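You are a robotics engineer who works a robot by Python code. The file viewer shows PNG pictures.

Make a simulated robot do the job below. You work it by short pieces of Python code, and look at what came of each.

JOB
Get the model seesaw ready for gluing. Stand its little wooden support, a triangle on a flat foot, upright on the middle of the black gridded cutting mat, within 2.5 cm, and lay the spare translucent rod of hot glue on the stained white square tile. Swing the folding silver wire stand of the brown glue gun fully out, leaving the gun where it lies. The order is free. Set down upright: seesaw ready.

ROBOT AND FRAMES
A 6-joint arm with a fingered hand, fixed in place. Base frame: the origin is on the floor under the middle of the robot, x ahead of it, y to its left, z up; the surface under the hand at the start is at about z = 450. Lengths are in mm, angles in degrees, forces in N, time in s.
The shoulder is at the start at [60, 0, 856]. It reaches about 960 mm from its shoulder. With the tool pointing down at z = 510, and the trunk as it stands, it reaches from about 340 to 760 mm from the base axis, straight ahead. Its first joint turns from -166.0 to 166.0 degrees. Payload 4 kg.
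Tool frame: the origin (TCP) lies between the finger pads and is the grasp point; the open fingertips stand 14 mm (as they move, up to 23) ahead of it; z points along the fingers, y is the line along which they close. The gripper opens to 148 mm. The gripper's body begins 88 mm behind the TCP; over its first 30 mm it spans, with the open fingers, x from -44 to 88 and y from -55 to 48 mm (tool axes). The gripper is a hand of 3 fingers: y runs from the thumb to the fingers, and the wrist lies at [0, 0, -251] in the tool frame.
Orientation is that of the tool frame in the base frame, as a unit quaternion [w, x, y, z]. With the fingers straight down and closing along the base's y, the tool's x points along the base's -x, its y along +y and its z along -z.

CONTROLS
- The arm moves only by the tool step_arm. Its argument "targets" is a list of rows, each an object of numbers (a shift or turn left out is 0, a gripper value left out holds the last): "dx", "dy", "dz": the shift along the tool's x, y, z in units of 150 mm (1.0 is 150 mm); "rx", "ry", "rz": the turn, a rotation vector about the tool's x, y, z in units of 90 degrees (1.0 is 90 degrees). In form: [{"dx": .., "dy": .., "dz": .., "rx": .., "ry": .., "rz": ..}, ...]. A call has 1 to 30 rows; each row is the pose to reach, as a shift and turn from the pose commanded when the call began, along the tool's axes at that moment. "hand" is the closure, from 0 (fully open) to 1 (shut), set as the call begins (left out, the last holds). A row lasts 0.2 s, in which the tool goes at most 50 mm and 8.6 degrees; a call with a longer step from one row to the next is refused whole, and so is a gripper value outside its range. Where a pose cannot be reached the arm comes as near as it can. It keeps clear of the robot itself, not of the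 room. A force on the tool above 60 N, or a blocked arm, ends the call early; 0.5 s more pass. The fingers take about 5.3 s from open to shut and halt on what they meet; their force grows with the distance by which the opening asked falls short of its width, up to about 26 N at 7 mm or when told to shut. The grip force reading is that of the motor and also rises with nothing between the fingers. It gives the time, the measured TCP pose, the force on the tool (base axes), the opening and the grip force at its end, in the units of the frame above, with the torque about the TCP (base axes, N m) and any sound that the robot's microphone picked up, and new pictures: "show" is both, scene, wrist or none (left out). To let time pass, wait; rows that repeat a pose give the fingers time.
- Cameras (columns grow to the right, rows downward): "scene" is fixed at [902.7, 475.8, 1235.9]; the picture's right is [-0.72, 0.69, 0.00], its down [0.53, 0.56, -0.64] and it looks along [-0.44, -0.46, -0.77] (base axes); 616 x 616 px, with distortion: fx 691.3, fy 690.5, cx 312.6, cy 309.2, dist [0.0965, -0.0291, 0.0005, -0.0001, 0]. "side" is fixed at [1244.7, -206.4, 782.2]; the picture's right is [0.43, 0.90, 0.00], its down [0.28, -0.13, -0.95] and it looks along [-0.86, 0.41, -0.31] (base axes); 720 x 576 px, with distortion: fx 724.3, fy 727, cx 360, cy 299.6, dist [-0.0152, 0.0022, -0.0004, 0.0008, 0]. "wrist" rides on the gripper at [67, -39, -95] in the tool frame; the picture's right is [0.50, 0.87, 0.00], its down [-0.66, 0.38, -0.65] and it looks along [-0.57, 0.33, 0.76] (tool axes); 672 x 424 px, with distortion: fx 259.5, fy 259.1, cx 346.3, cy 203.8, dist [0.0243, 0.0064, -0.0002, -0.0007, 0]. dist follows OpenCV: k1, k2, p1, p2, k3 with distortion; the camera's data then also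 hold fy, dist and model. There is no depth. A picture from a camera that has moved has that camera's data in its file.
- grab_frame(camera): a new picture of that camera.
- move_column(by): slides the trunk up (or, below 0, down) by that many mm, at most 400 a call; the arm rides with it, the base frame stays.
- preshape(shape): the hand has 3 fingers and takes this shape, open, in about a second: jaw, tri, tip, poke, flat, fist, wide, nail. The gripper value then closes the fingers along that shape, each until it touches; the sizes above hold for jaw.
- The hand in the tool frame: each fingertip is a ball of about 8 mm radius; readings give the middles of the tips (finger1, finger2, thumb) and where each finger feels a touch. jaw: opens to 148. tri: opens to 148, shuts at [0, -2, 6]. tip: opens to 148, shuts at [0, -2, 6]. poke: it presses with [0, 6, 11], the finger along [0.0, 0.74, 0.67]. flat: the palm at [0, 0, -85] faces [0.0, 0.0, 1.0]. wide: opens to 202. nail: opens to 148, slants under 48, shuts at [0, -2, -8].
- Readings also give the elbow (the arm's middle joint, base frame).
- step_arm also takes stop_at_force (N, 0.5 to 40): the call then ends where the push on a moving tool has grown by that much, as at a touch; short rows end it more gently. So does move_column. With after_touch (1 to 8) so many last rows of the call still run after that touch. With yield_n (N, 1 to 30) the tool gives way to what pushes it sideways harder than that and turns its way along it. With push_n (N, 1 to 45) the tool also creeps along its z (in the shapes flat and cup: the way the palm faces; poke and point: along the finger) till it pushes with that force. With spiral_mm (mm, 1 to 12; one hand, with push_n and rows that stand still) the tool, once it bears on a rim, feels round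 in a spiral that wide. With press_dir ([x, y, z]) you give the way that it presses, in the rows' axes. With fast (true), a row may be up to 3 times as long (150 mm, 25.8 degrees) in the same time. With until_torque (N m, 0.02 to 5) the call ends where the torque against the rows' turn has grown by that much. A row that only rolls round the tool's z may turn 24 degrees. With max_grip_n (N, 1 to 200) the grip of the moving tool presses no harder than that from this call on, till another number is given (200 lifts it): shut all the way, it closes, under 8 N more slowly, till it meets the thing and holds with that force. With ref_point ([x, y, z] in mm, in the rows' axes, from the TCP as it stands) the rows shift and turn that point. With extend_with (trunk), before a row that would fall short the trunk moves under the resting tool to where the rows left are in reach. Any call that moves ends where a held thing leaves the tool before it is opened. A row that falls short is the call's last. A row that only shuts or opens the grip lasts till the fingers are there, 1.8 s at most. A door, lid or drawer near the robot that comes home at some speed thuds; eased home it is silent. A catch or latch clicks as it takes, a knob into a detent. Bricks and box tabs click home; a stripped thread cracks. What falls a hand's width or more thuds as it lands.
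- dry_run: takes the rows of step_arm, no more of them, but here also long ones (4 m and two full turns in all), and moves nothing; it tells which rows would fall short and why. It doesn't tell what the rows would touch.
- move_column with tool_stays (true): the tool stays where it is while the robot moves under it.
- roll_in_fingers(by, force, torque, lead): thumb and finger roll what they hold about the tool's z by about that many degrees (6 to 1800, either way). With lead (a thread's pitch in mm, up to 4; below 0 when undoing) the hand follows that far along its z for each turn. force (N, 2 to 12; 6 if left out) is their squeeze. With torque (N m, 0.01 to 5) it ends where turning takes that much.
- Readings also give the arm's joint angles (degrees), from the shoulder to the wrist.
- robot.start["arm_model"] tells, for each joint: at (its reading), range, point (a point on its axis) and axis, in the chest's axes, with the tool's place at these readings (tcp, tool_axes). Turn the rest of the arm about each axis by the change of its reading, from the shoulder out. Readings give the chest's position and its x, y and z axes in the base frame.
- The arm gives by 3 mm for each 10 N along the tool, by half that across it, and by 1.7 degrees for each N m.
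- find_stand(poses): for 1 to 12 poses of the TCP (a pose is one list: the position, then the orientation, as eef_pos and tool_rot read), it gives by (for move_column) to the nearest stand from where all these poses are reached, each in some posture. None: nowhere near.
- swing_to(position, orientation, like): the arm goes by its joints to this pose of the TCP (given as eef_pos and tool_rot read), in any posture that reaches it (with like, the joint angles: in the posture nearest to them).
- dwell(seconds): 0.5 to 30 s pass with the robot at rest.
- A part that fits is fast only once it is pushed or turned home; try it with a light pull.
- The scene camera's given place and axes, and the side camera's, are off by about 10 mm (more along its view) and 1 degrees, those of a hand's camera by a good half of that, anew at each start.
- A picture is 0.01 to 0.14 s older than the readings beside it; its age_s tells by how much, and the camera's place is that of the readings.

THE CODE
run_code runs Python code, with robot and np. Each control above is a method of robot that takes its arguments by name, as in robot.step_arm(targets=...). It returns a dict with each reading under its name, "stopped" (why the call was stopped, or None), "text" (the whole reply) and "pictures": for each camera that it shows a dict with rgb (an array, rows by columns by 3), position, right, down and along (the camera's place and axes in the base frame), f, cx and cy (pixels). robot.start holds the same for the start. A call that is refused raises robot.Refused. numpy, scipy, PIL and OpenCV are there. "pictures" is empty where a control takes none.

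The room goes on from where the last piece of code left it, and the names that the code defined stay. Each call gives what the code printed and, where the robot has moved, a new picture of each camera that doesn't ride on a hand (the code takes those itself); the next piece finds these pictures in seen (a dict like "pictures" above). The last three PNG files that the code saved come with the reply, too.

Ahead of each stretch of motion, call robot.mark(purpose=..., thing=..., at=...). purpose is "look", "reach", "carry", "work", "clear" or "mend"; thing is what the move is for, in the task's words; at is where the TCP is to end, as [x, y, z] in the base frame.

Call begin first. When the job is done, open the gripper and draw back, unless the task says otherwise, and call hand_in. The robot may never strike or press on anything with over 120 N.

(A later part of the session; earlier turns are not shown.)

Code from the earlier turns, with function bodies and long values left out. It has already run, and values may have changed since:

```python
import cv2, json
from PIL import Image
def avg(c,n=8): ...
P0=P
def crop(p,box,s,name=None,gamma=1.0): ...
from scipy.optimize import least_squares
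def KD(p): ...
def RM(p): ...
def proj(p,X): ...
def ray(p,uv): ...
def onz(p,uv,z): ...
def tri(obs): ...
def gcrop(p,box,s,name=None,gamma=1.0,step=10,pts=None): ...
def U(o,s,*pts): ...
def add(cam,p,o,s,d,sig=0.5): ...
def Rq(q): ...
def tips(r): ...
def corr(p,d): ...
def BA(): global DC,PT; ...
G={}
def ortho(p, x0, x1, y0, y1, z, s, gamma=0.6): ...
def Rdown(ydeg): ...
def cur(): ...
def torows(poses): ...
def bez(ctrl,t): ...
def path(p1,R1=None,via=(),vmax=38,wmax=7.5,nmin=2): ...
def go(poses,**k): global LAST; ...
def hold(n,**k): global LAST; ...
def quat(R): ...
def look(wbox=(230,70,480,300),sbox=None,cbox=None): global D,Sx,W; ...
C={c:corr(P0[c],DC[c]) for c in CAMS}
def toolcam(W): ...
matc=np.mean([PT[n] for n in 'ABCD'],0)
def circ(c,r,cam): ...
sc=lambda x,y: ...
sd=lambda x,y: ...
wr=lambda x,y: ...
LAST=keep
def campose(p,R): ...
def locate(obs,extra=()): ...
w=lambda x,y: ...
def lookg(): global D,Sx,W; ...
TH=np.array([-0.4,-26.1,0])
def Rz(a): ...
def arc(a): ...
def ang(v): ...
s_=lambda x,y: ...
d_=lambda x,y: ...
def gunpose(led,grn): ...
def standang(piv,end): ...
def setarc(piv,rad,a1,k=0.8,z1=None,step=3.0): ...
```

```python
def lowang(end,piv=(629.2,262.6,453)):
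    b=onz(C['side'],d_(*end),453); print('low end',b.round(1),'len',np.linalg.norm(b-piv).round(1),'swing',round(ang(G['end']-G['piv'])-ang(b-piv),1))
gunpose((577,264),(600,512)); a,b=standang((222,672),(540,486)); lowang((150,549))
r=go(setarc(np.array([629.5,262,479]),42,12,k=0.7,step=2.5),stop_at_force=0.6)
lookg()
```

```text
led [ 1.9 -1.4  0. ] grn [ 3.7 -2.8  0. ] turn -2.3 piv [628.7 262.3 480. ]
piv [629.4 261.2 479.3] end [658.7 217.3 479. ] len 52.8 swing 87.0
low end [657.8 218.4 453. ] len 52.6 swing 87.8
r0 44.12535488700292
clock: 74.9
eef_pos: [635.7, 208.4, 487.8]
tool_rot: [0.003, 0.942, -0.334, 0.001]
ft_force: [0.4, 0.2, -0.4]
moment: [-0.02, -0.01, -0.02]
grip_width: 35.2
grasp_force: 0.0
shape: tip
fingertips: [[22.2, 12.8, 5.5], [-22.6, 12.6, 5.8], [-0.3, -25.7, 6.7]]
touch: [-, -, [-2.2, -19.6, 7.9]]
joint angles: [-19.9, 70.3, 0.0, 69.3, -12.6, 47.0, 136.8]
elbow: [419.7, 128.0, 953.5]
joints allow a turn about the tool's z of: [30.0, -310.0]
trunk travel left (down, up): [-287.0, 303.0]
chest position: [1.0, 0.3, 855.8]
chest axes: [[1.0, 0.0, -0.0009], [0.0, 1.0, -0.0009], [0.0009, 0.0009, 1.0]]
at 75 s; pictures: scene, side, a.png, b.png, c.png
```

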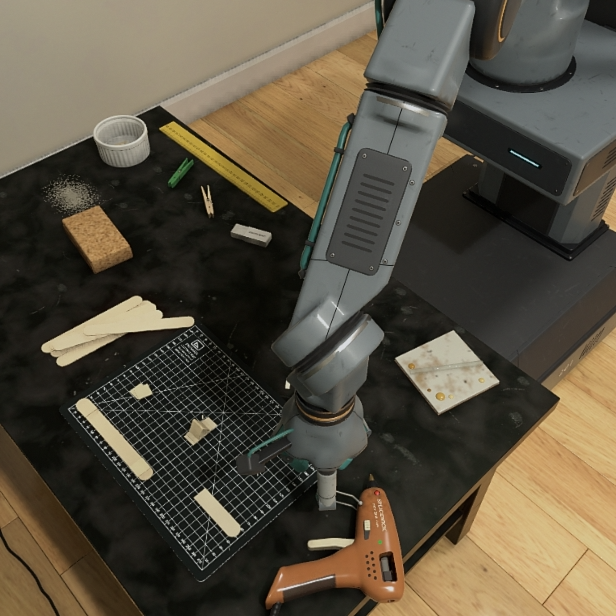

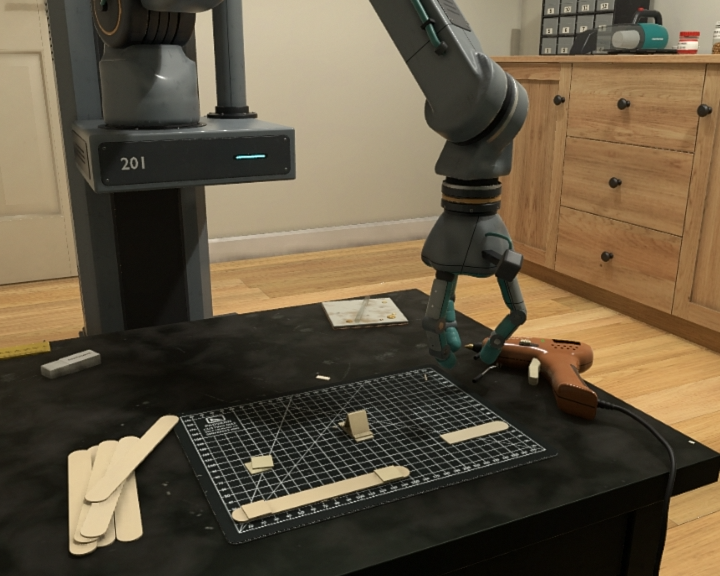

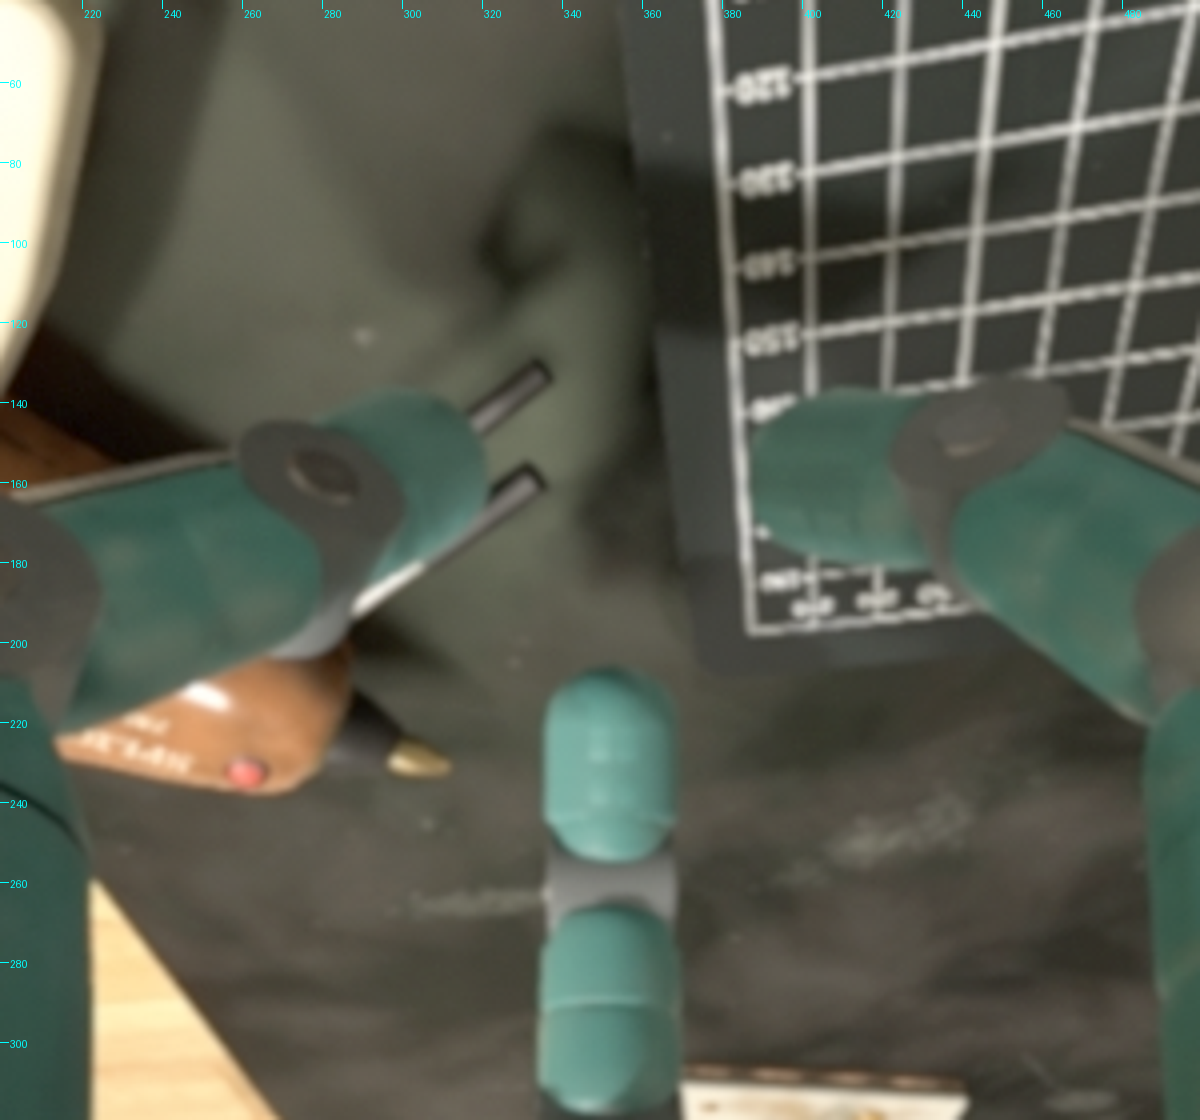

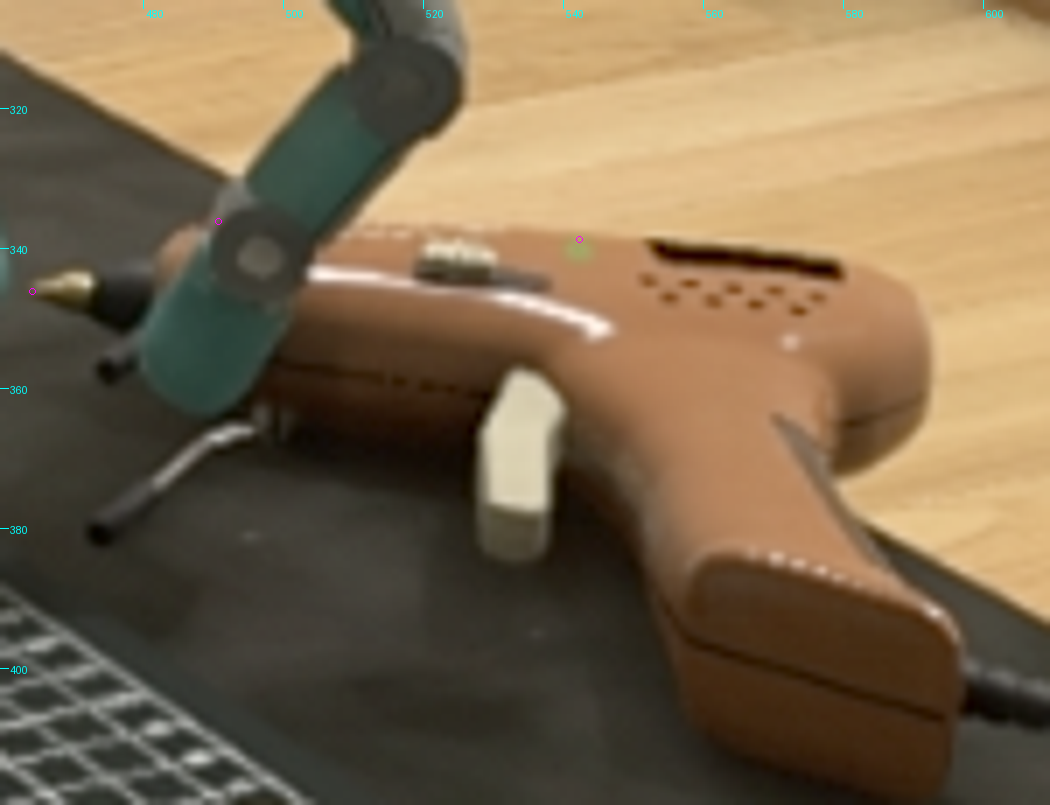

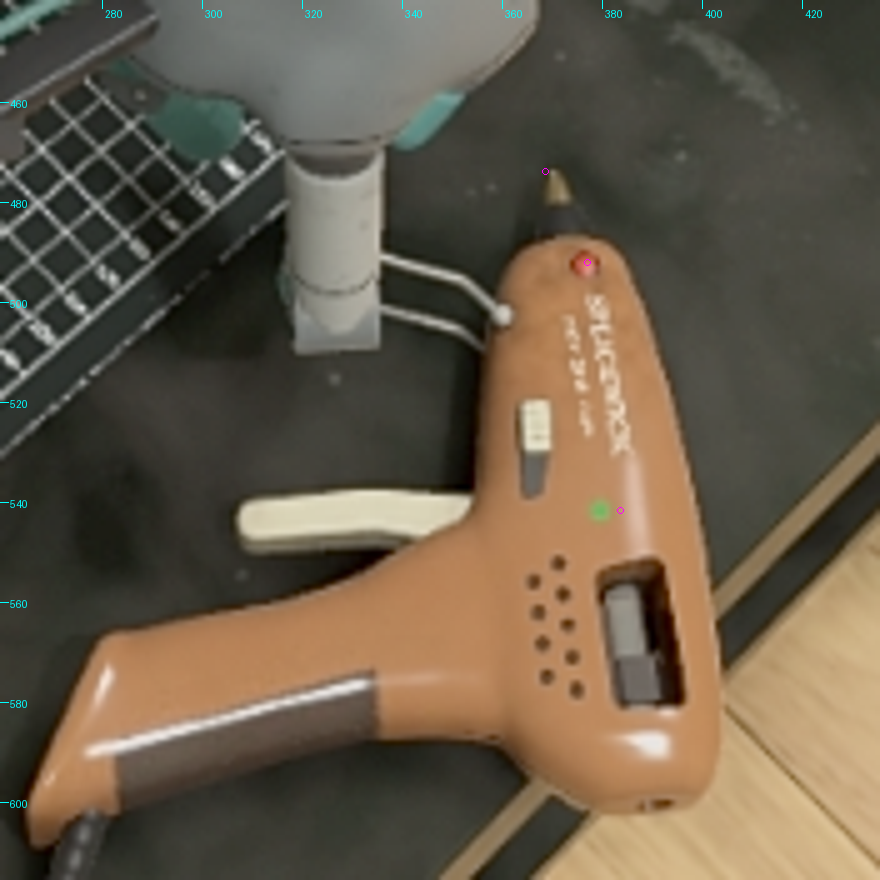

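```python
t=gunpose((585,263),(599,510))
pv=onz(C['scene'],s_(503,314),479.5); print(pv)
lowang((98,533),(pv[0]+.5,pv[1]+.5,453))
S9,D9,W9=Sx,D,W
r=go(setarc(np.array([628,262.5,479]),np.linalg.norm((cur()[0]+cur()[1]@TH-[628,262.5,0])[:2]),4,k=0.7,step=1.5),stop_at_force=0.8)
lookg()
```

```text
led [ 0.3 -0.3  0. ] grn [ 3.5 -3.2  0. ] turn -4.3 piv [627.1 262.5 480. ]
[626.75934174 262.52447231 479.5       ]
low end [649.5 214.5 453. ] len 53.4 swing 96.1
r0 41.17499730214912
clock: 76.1
eef_pos: [633.7, 207.2, 488.1]
tool_rot: [0.0, 0.936, -0.353, 0.002]
ft_force: [0.3, 1.1, 0.2]
moment: [0.0, -0.01, 0.01]
grip_width: 35.2
grasp_force: 0.0
shape: tip
fingertips: [[22.2, 12.8, 5.5], [-22.6, 12.6, 5.8], [-0.3, -25.7, 6.7]]
touch: [-, -, [-1.9, -20.2, 7.8]]
joint angles: [-19.8, 69.6, 0.0, 71.0, -11.9, 45.4, 139.4]
elbow: [419.0, 128.5, 957.8]
joints allow a turn about the tool's z of: [30.0, -310.0]
trunk travel left (down, up): [-287.0, 303.0]
chest position: [1.0, 0.3, 855.8]
chest axes: [[1.0, 0.0, -0.0009], [0.0, 1.0, -0.0009], [0.0009, 0.0009, 1.0]]
at 76 s; pictures: scene, side, a.png, b.png, c.png
```

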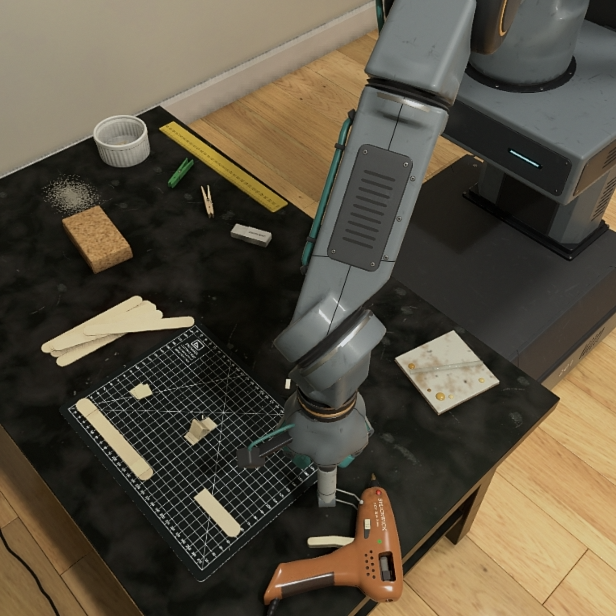

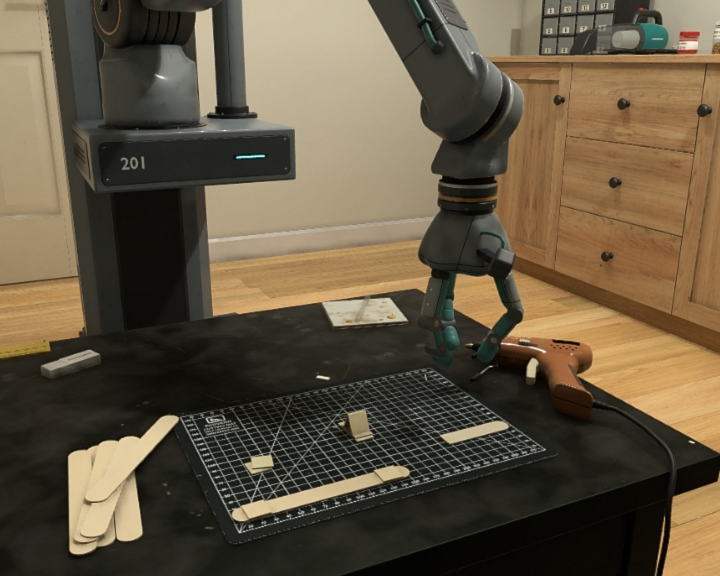

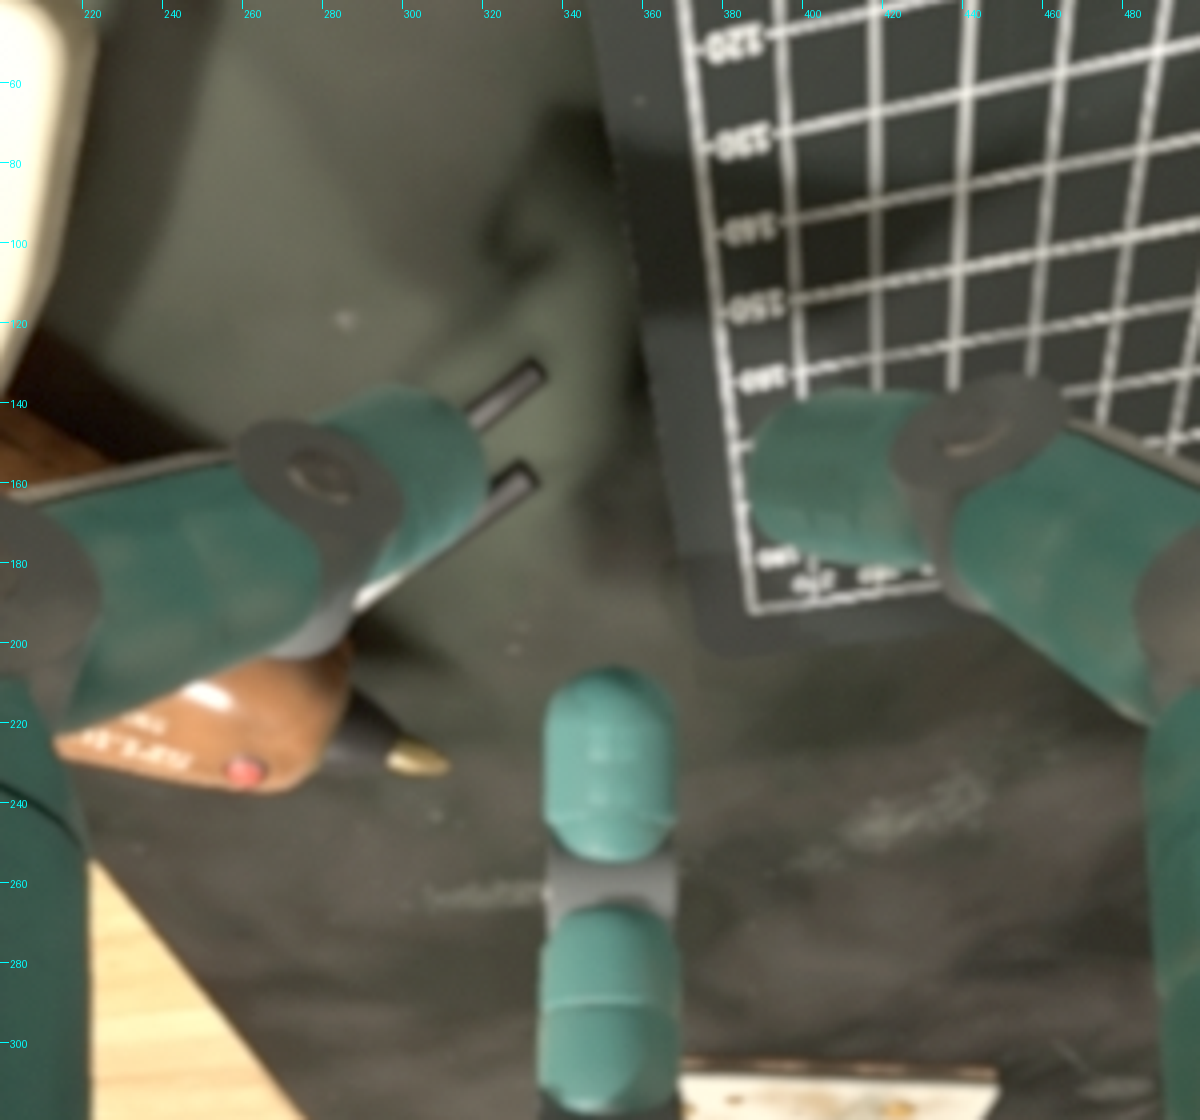

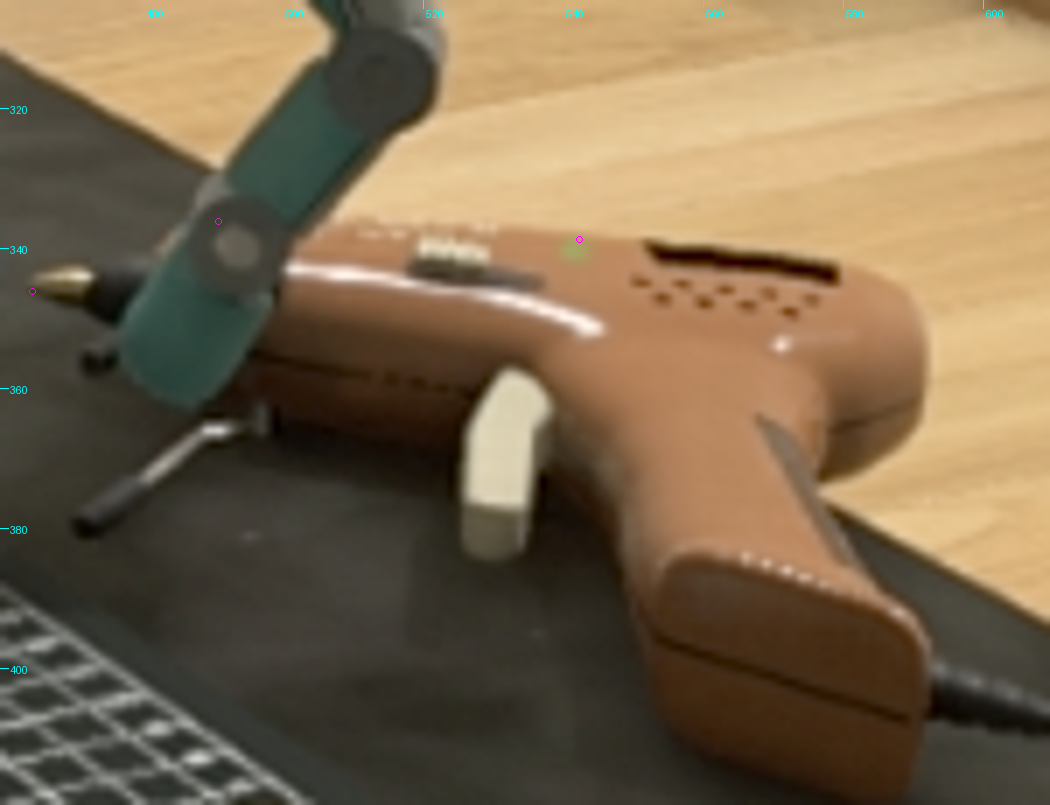

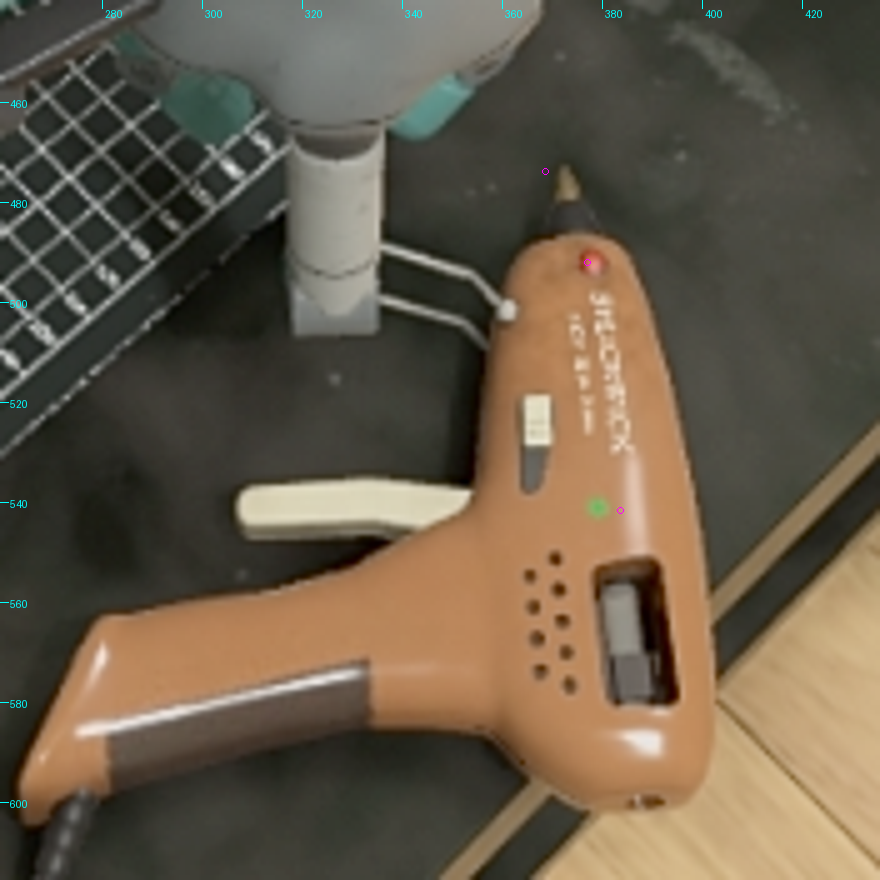

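```python
S10=avg('scene',8); D10=avg('side',8); W10=avg('wrist',8)
def orth(p,x0,x1,y0,y1,z,s):
    xs=np.arange(x1,x0,-1/s); ys=np.arange(y1,y0,-1/s); Y,X=np.meshgrid(ys,xs)
    return sample(p,np.dstack([X,Y,np.full(X.shape,z)]))
def sample(p,Wp):
    Xc=(Wp-p['position'])@RM(p).T; a=Xc[...,0]/Xc[...,2]; b=Xc[...,1]/Xc[...,2]; r2=a*a+b*b; k1,k2,p1,p2,_=p['dist']
    f=1+k1*r2+k2*r2*r2; u=(a*f+2*p1*a*b+p2*(r2+2*a*a))*p['f']+p['cx']; v=(b*f+p1*(r2+2*b*b)+2*p2*a*b)*p['fy']+p['cy']
    from scipy.ndimage import map_coordinates
    return np.stack([map_coordinates(p['rgb'][...,k].astype(float),[v,u],order=1,mode='nearest') for k in range(3)],-1)
def SC(p,blur=0.8):
    q=corr(p,DC['scene']); q['rgb']=cv2.GaussianBlur(p['rgb'].astype('f4'),(0,0),blur); return q
def patch(c,r,z):
    g=np.arange(-r,r+.1,.7); X,Y=np.meshgrid(g+c[0],g+c[1]); return np.c_[X.ravel(),Y.ravel(),np.full(X.size,z)]
PA=[patch((603,267.5),5,479.5),patch((640,311),4,482),patch((664,322),10,482),patch((650,335),10,481),patch((618,290),8,481),patch((704,308),6,478),patch((752,285),5,478)]
def nz(a): a=a-a.mean(0); return (a/a.std()).ravel()
ref=[nz(sample(SC(P0['scene']),x)) for x in PA]
def gunfit(Simg,x0):
    q=SC(Simg)
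    f=lambda x:np.concatenate([nz(sample(q,(a-G['piv'])@Rz(x[2]).T+G['piv']+[x[0],x[1],0]))-r_ for a,r_ in zip(PA,ref)])
    return least_squares(f,x0,diff_step=None,x_scale=1,loss='soft_l1').x
def wirefit(Simg,g,a0):
    q=SC(Simg,0.5); pv=G['piv']+[g[0],g[1],0]
    pts=np.array([G['bend']+t*(G['slv']-G['bend']) for t in np.linspace(0.05,.7,25)])-G['piv']
    A=np.arange(a0-10,a0+10,.1); sc_=[sample(q,pts@Rz(g[2]-a).T+pv).mean() for a in A]; return A[np.argmax(sc_)]
print('start',wirefit(P0['scene'],np.zeros(3),0))
for nm,im,x0 in [('before',S9,[0.1,-2,-4.3]),('after',S10,[-1.5,-2,-6.5])]:
    g=gunfit(im,x0); print(nm,g.round(2),wirefit(im,g,93))
a=crop(W9,(200,100,360,260),5,None,.7); b=crop(W10,(200,100,360,260),5,None,.7)
A=np.array(a.convert('L')); B=np.array(b.convert('L')); Image.fromarray(np.dstack([A,B,B])).save('a.png')
crop(W10,(0,0,672,424),2,'b.png',.7)
```

```text
start -0.8000000000000327
before [ 0.02 -1.95 -4.08] 91.7999999999995
after [-1.68 -2.06 -5.89] 91.99999999999949
at 76 s; pictures: a.png, b.png
```

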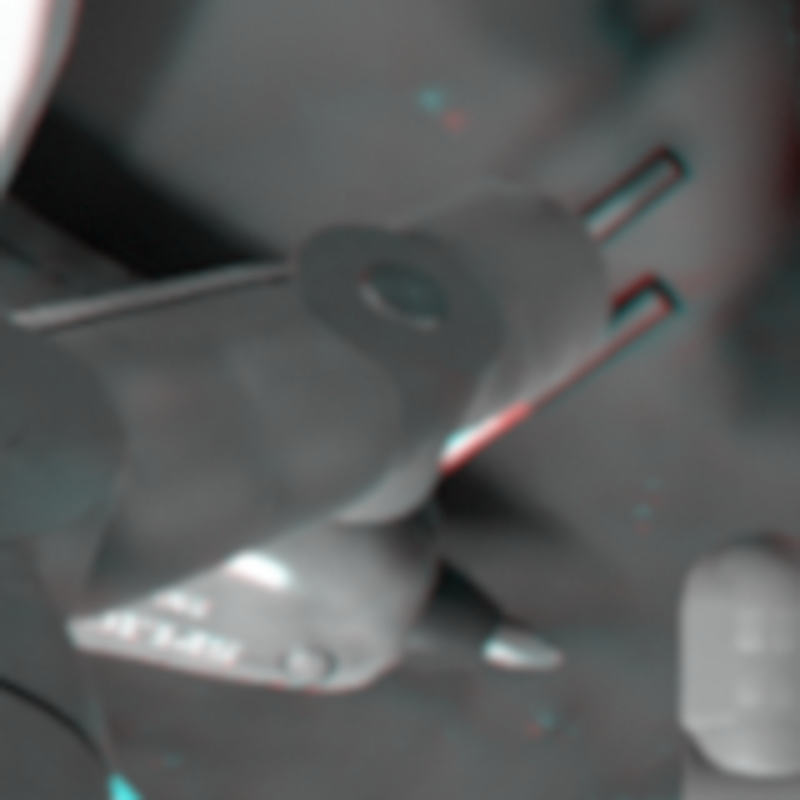

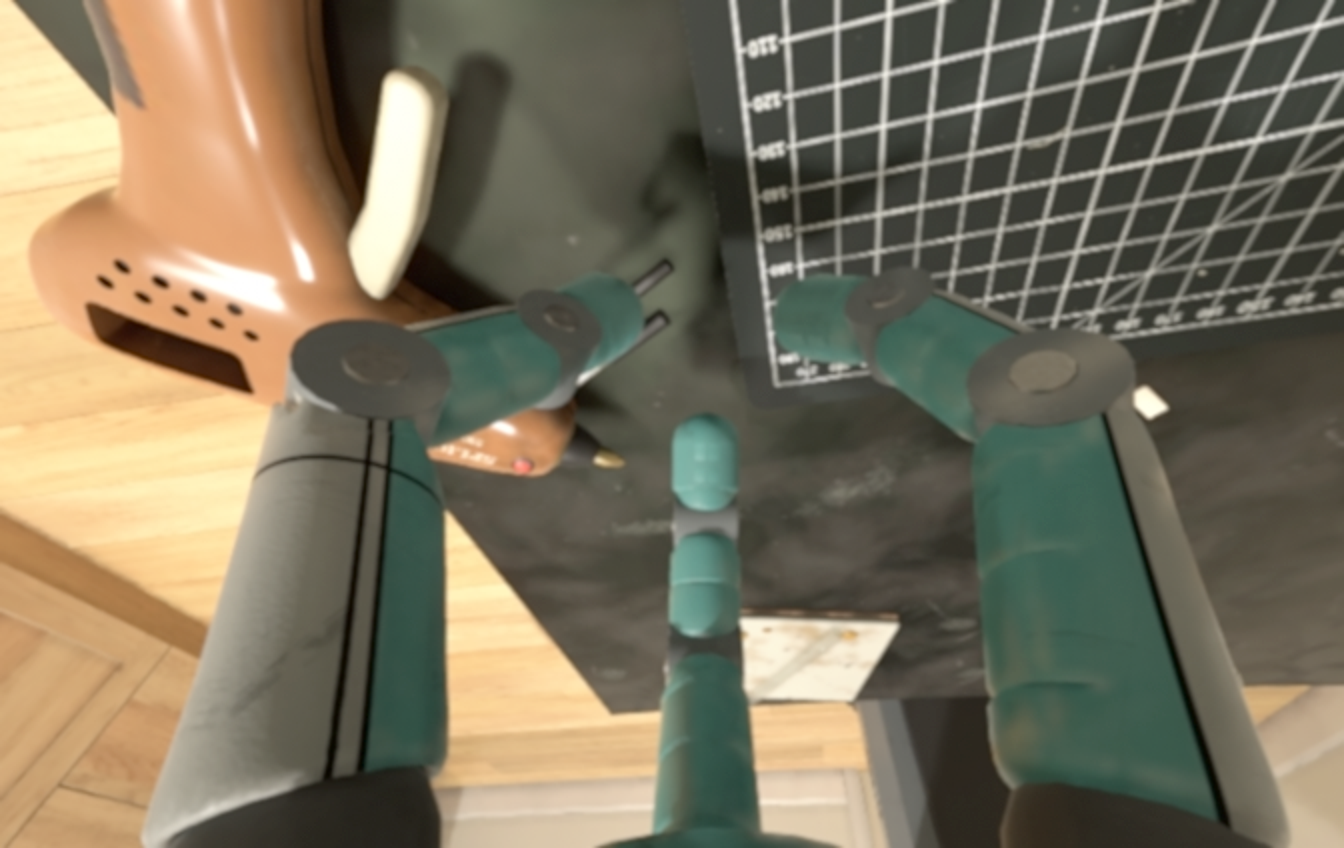

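```python
p,R=cur(); uo=Rz(-60.6)@np.array([1.,0,0]); uf=Rz(-150.6)@np.array([1.,0,0])
q=p+7.5*uo+2.5*uf
robot.mark(purpose='work',thing='folding silver wire stand of the glue gun',at=[float(x) for x in q])
r=go([(p+a*uo+b*uf,R) for a,b in [(1.5,0),(3.5,.4),(5.2,1.1),(6.6,1.9),(7.5,2.5)]])
lookg()
g=gunfit(Sx,[-2,-3.5,-7]); print(g.round(2),wirefit(Sx,g,93))
```

```text
clock: 77.5
eef_pos: [634.3, 199.6, 487.8]
tool_rot: [0.0, 0.935, -0.353, 0.002]
ft_force: [0.1, 0.4, 0.4]
moment: [0.01, -0.02, 0.01]
grip_width: 35.0
grasp_force: 0.0
shape: tip
fingertips: [[22.2, 12.8, 5.5], [-22.6, 12.6, 5.8], [-0.3, -25.7, 6.7]]
touch: [-, -, [-3.6, -19.1, 8.3]]
joint angles: [-19.1, 69.6, 0.0, 71.2, -11.9, 45.3, 138.8]
elbow: [418.6, 122.8, 956.2]
joints allow a turn about the tool's z of: [30.0, -310.0]
trunk travel left (down, up): [-287.0, 303.0]
chest position: [1.0, 0.3, 855.8]
chest axes: [[1.0, 0.0, -0.0009], [0.0, 1.0, -0.0009], [0.0009, 0.0009, 1.0]]
[-2.96 -2.86 -6.9 ] 91.7999999999995
at 78 s; pictures: scene, side, a.png, b.png, c.png
```

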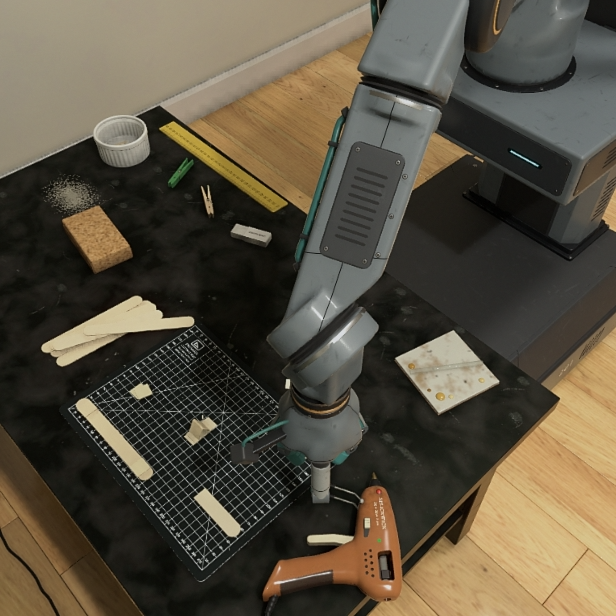

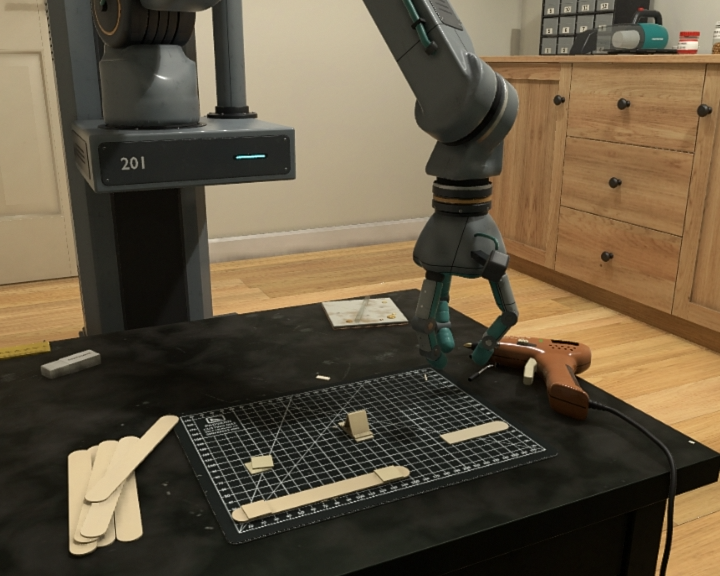

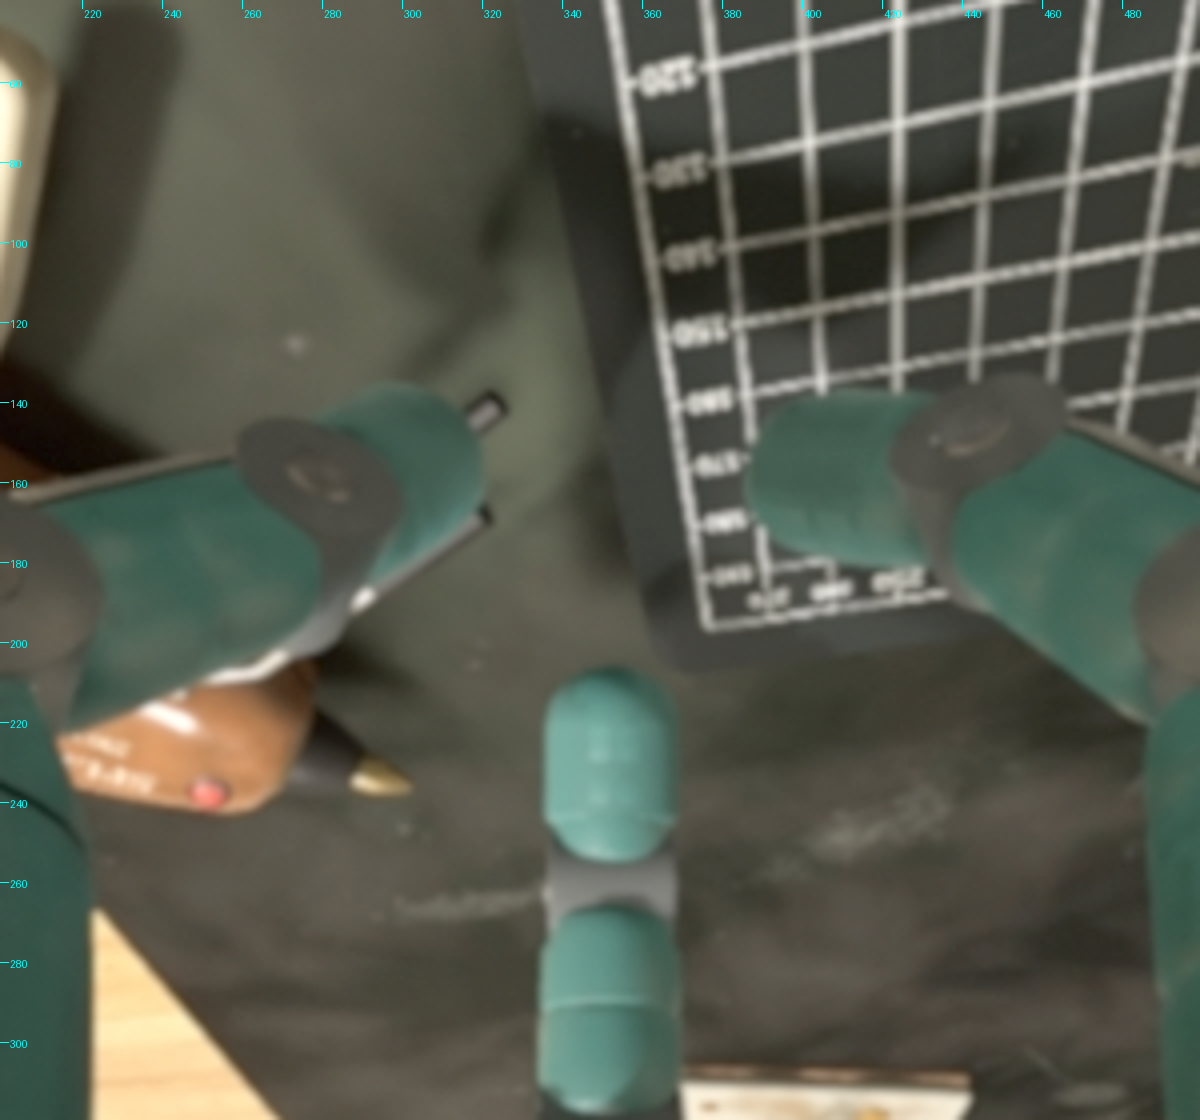

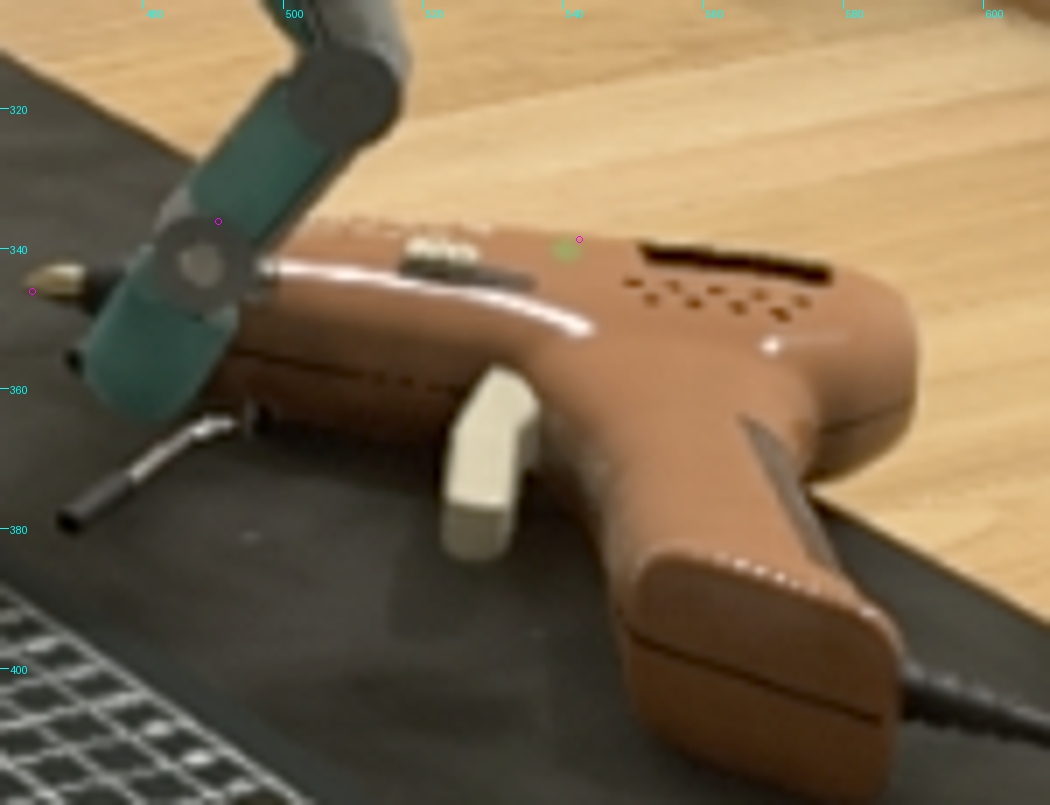

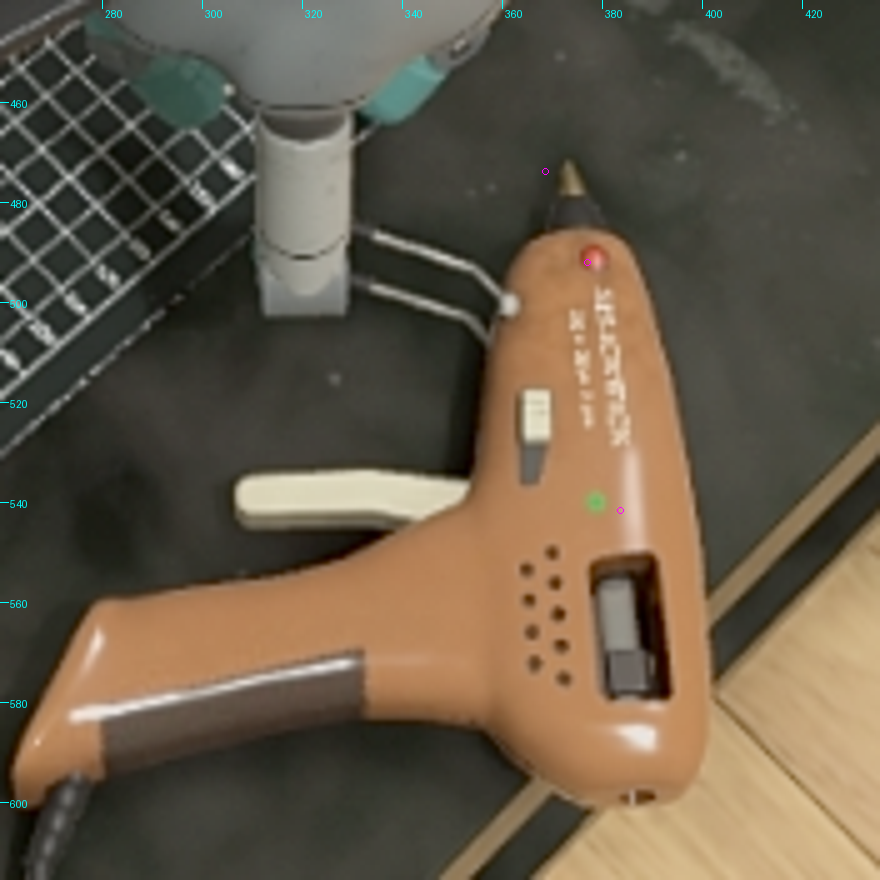

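```python
p,R=cur(); q=np.array([570.,150,630])
robot.mark(purpose='clear',thing='folding silver wire stand of the glue gun',at=[float(x) for x in q])
b=p-3.5*uf+1.5*uo
up=[(p-2*uf+.7*uo+[0,0,1],R),(b+[0,0,6],R),(b+[0,0,16],R),(b+[0,0,30],R)]
keep=LAST; LAST=dict(LAST); LAST['eef_pos']=b+[0,0,42]
rest=path(q,R,via=[b+[0,0,100]],nmin=7); LAST=keep
r=go(up+rest,hand=0.0,max_grip_n=200)
Sx=avg('scene',6); D=avg('side',6)
g=gunfit(Sx,g); print('gun',g.round(2),'stand',wirefit(Sx,g,93)+0.8)
cm=np.array([665,310,465.]); print('gun middle moved',np.linalg.norm((cm-G['piv'])@Rz(g[2]).T+G['piv']+[g[0],g[1],0]-cm))
Sc=corr(Sx,DC['scene'])
ortho(Sc,580,820,-110,370,454,3,0.8).save('a.png')
ortho(Sc,320,480,125,285,456,5,1.3).save('b.png')
gcrop(D,(300,280,620,470),4,'c.png',0.8,50,pts=proj(C['side'],[matc]))
```

```text
clock: 80.3
eef_pos: [571.1, 149.0, 629.8]
tool_rot: [-0.001, 0.935, -0.353, 0.002]
ft_force: [-0.1, -1.0, 0.2]
moment: [0.03, 0.0, 0.03]
grip_width: 147.8
grasp_force: 0.0
shape: tip
fingertips: [[70.4, 40.8, 5.8], [-71.5, 41.3, 6.2], [-0.3, -82.2, 6.6]]
joint angles: [-16.3, 45.7, 0.0, 95.9, -11.6, 44.3, 136.2]
elbow: [354.3, 87.7, 1100.9]
joints allow a turn about the tool's z of: [30.0, -310.0]
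trunk travel left (down, up): [-287.0, 303.0]
chest position: [0.8, 0.1, 855.8]
chest axes: [[1.0, 0.0, -0.0007], [0.0, 1.0, -0.0007], [0.0007, 0.0007, 1.0]]
gun [-3.39 -2.87 -7.39] stand 92.79999999999949
gun middle moved 8.413098250359852
at 80 s; pictures: scene, side, a.png, b.png, c.png
```

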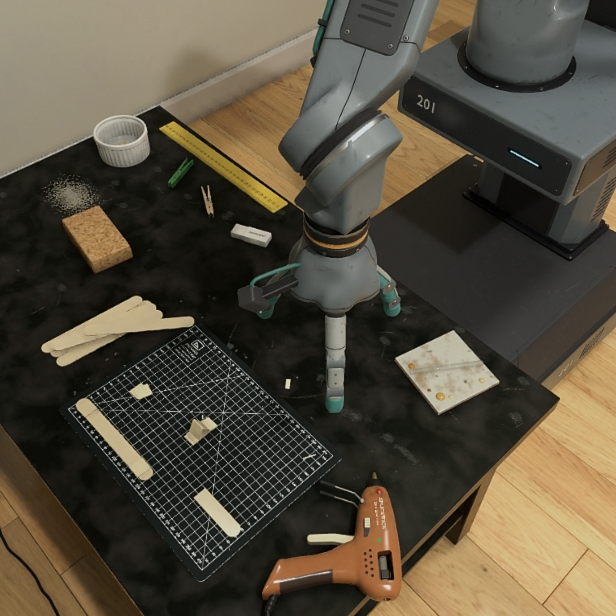

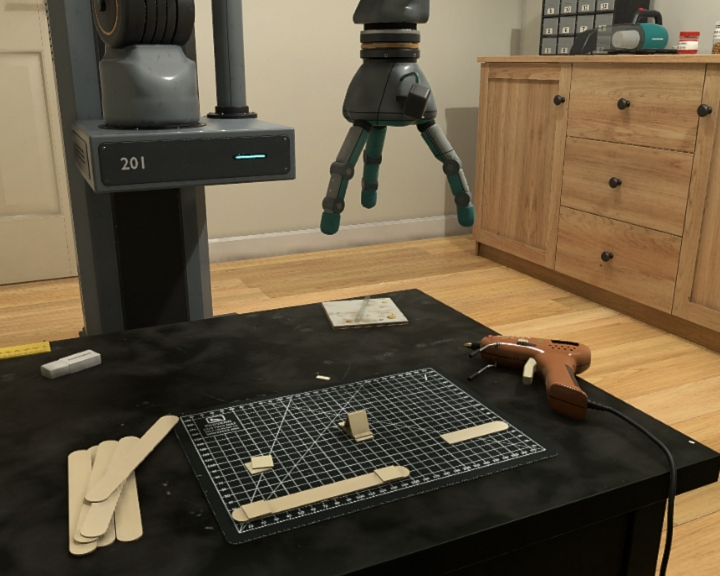

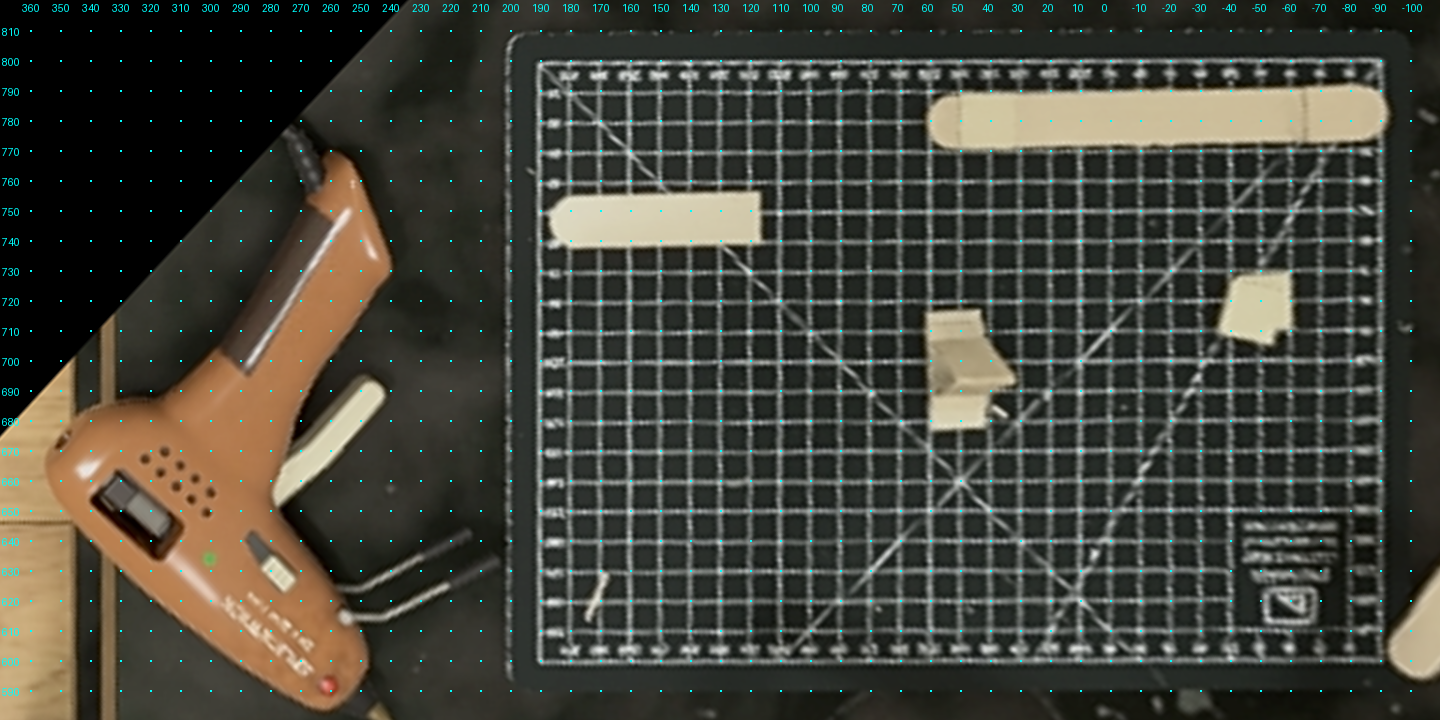

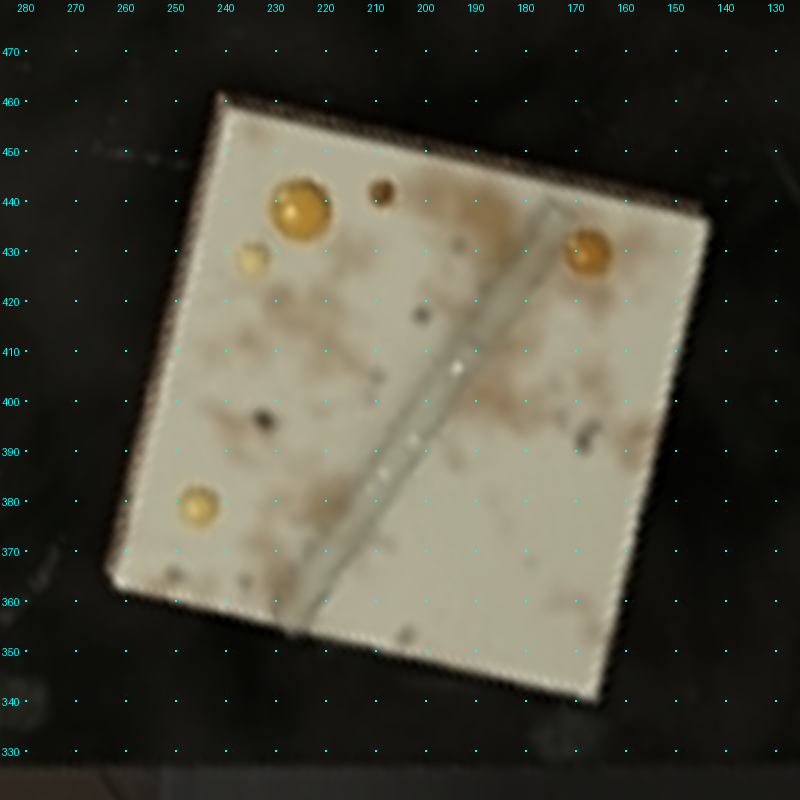

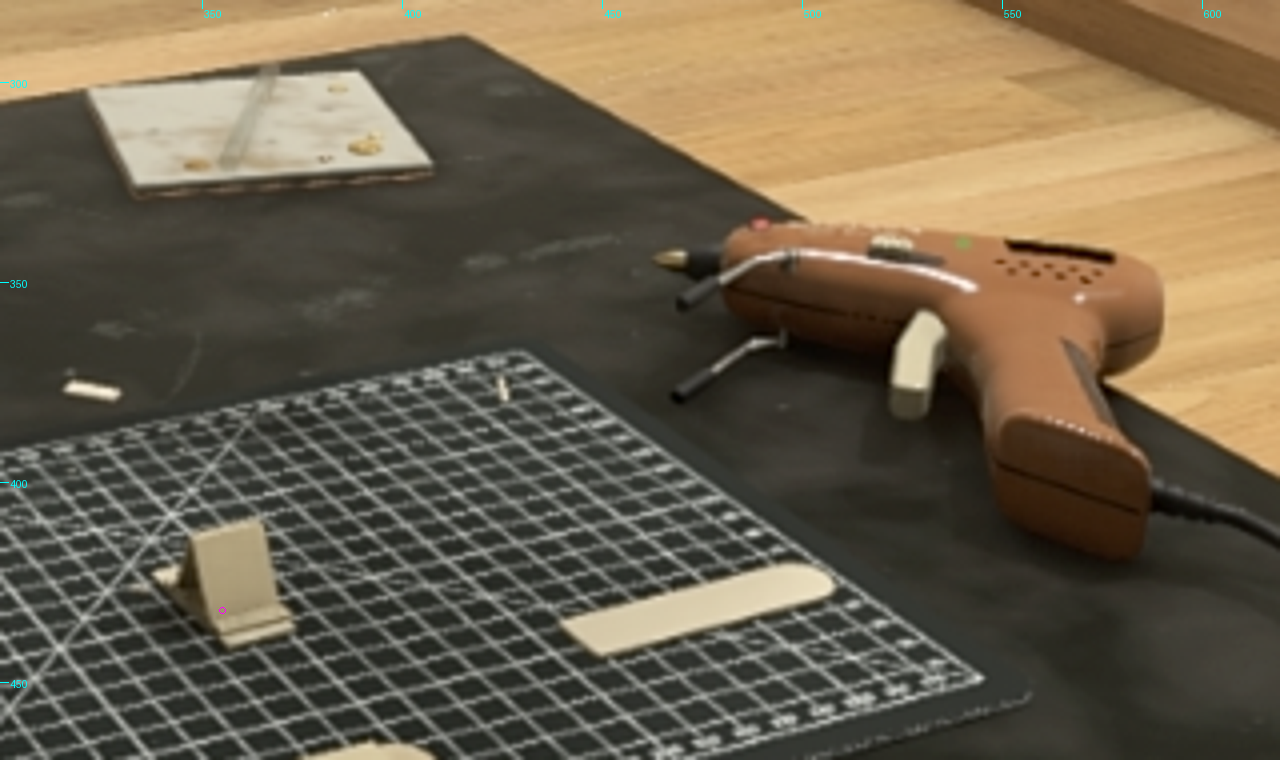

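Request:
hand_in()

```text
Handed in.
```

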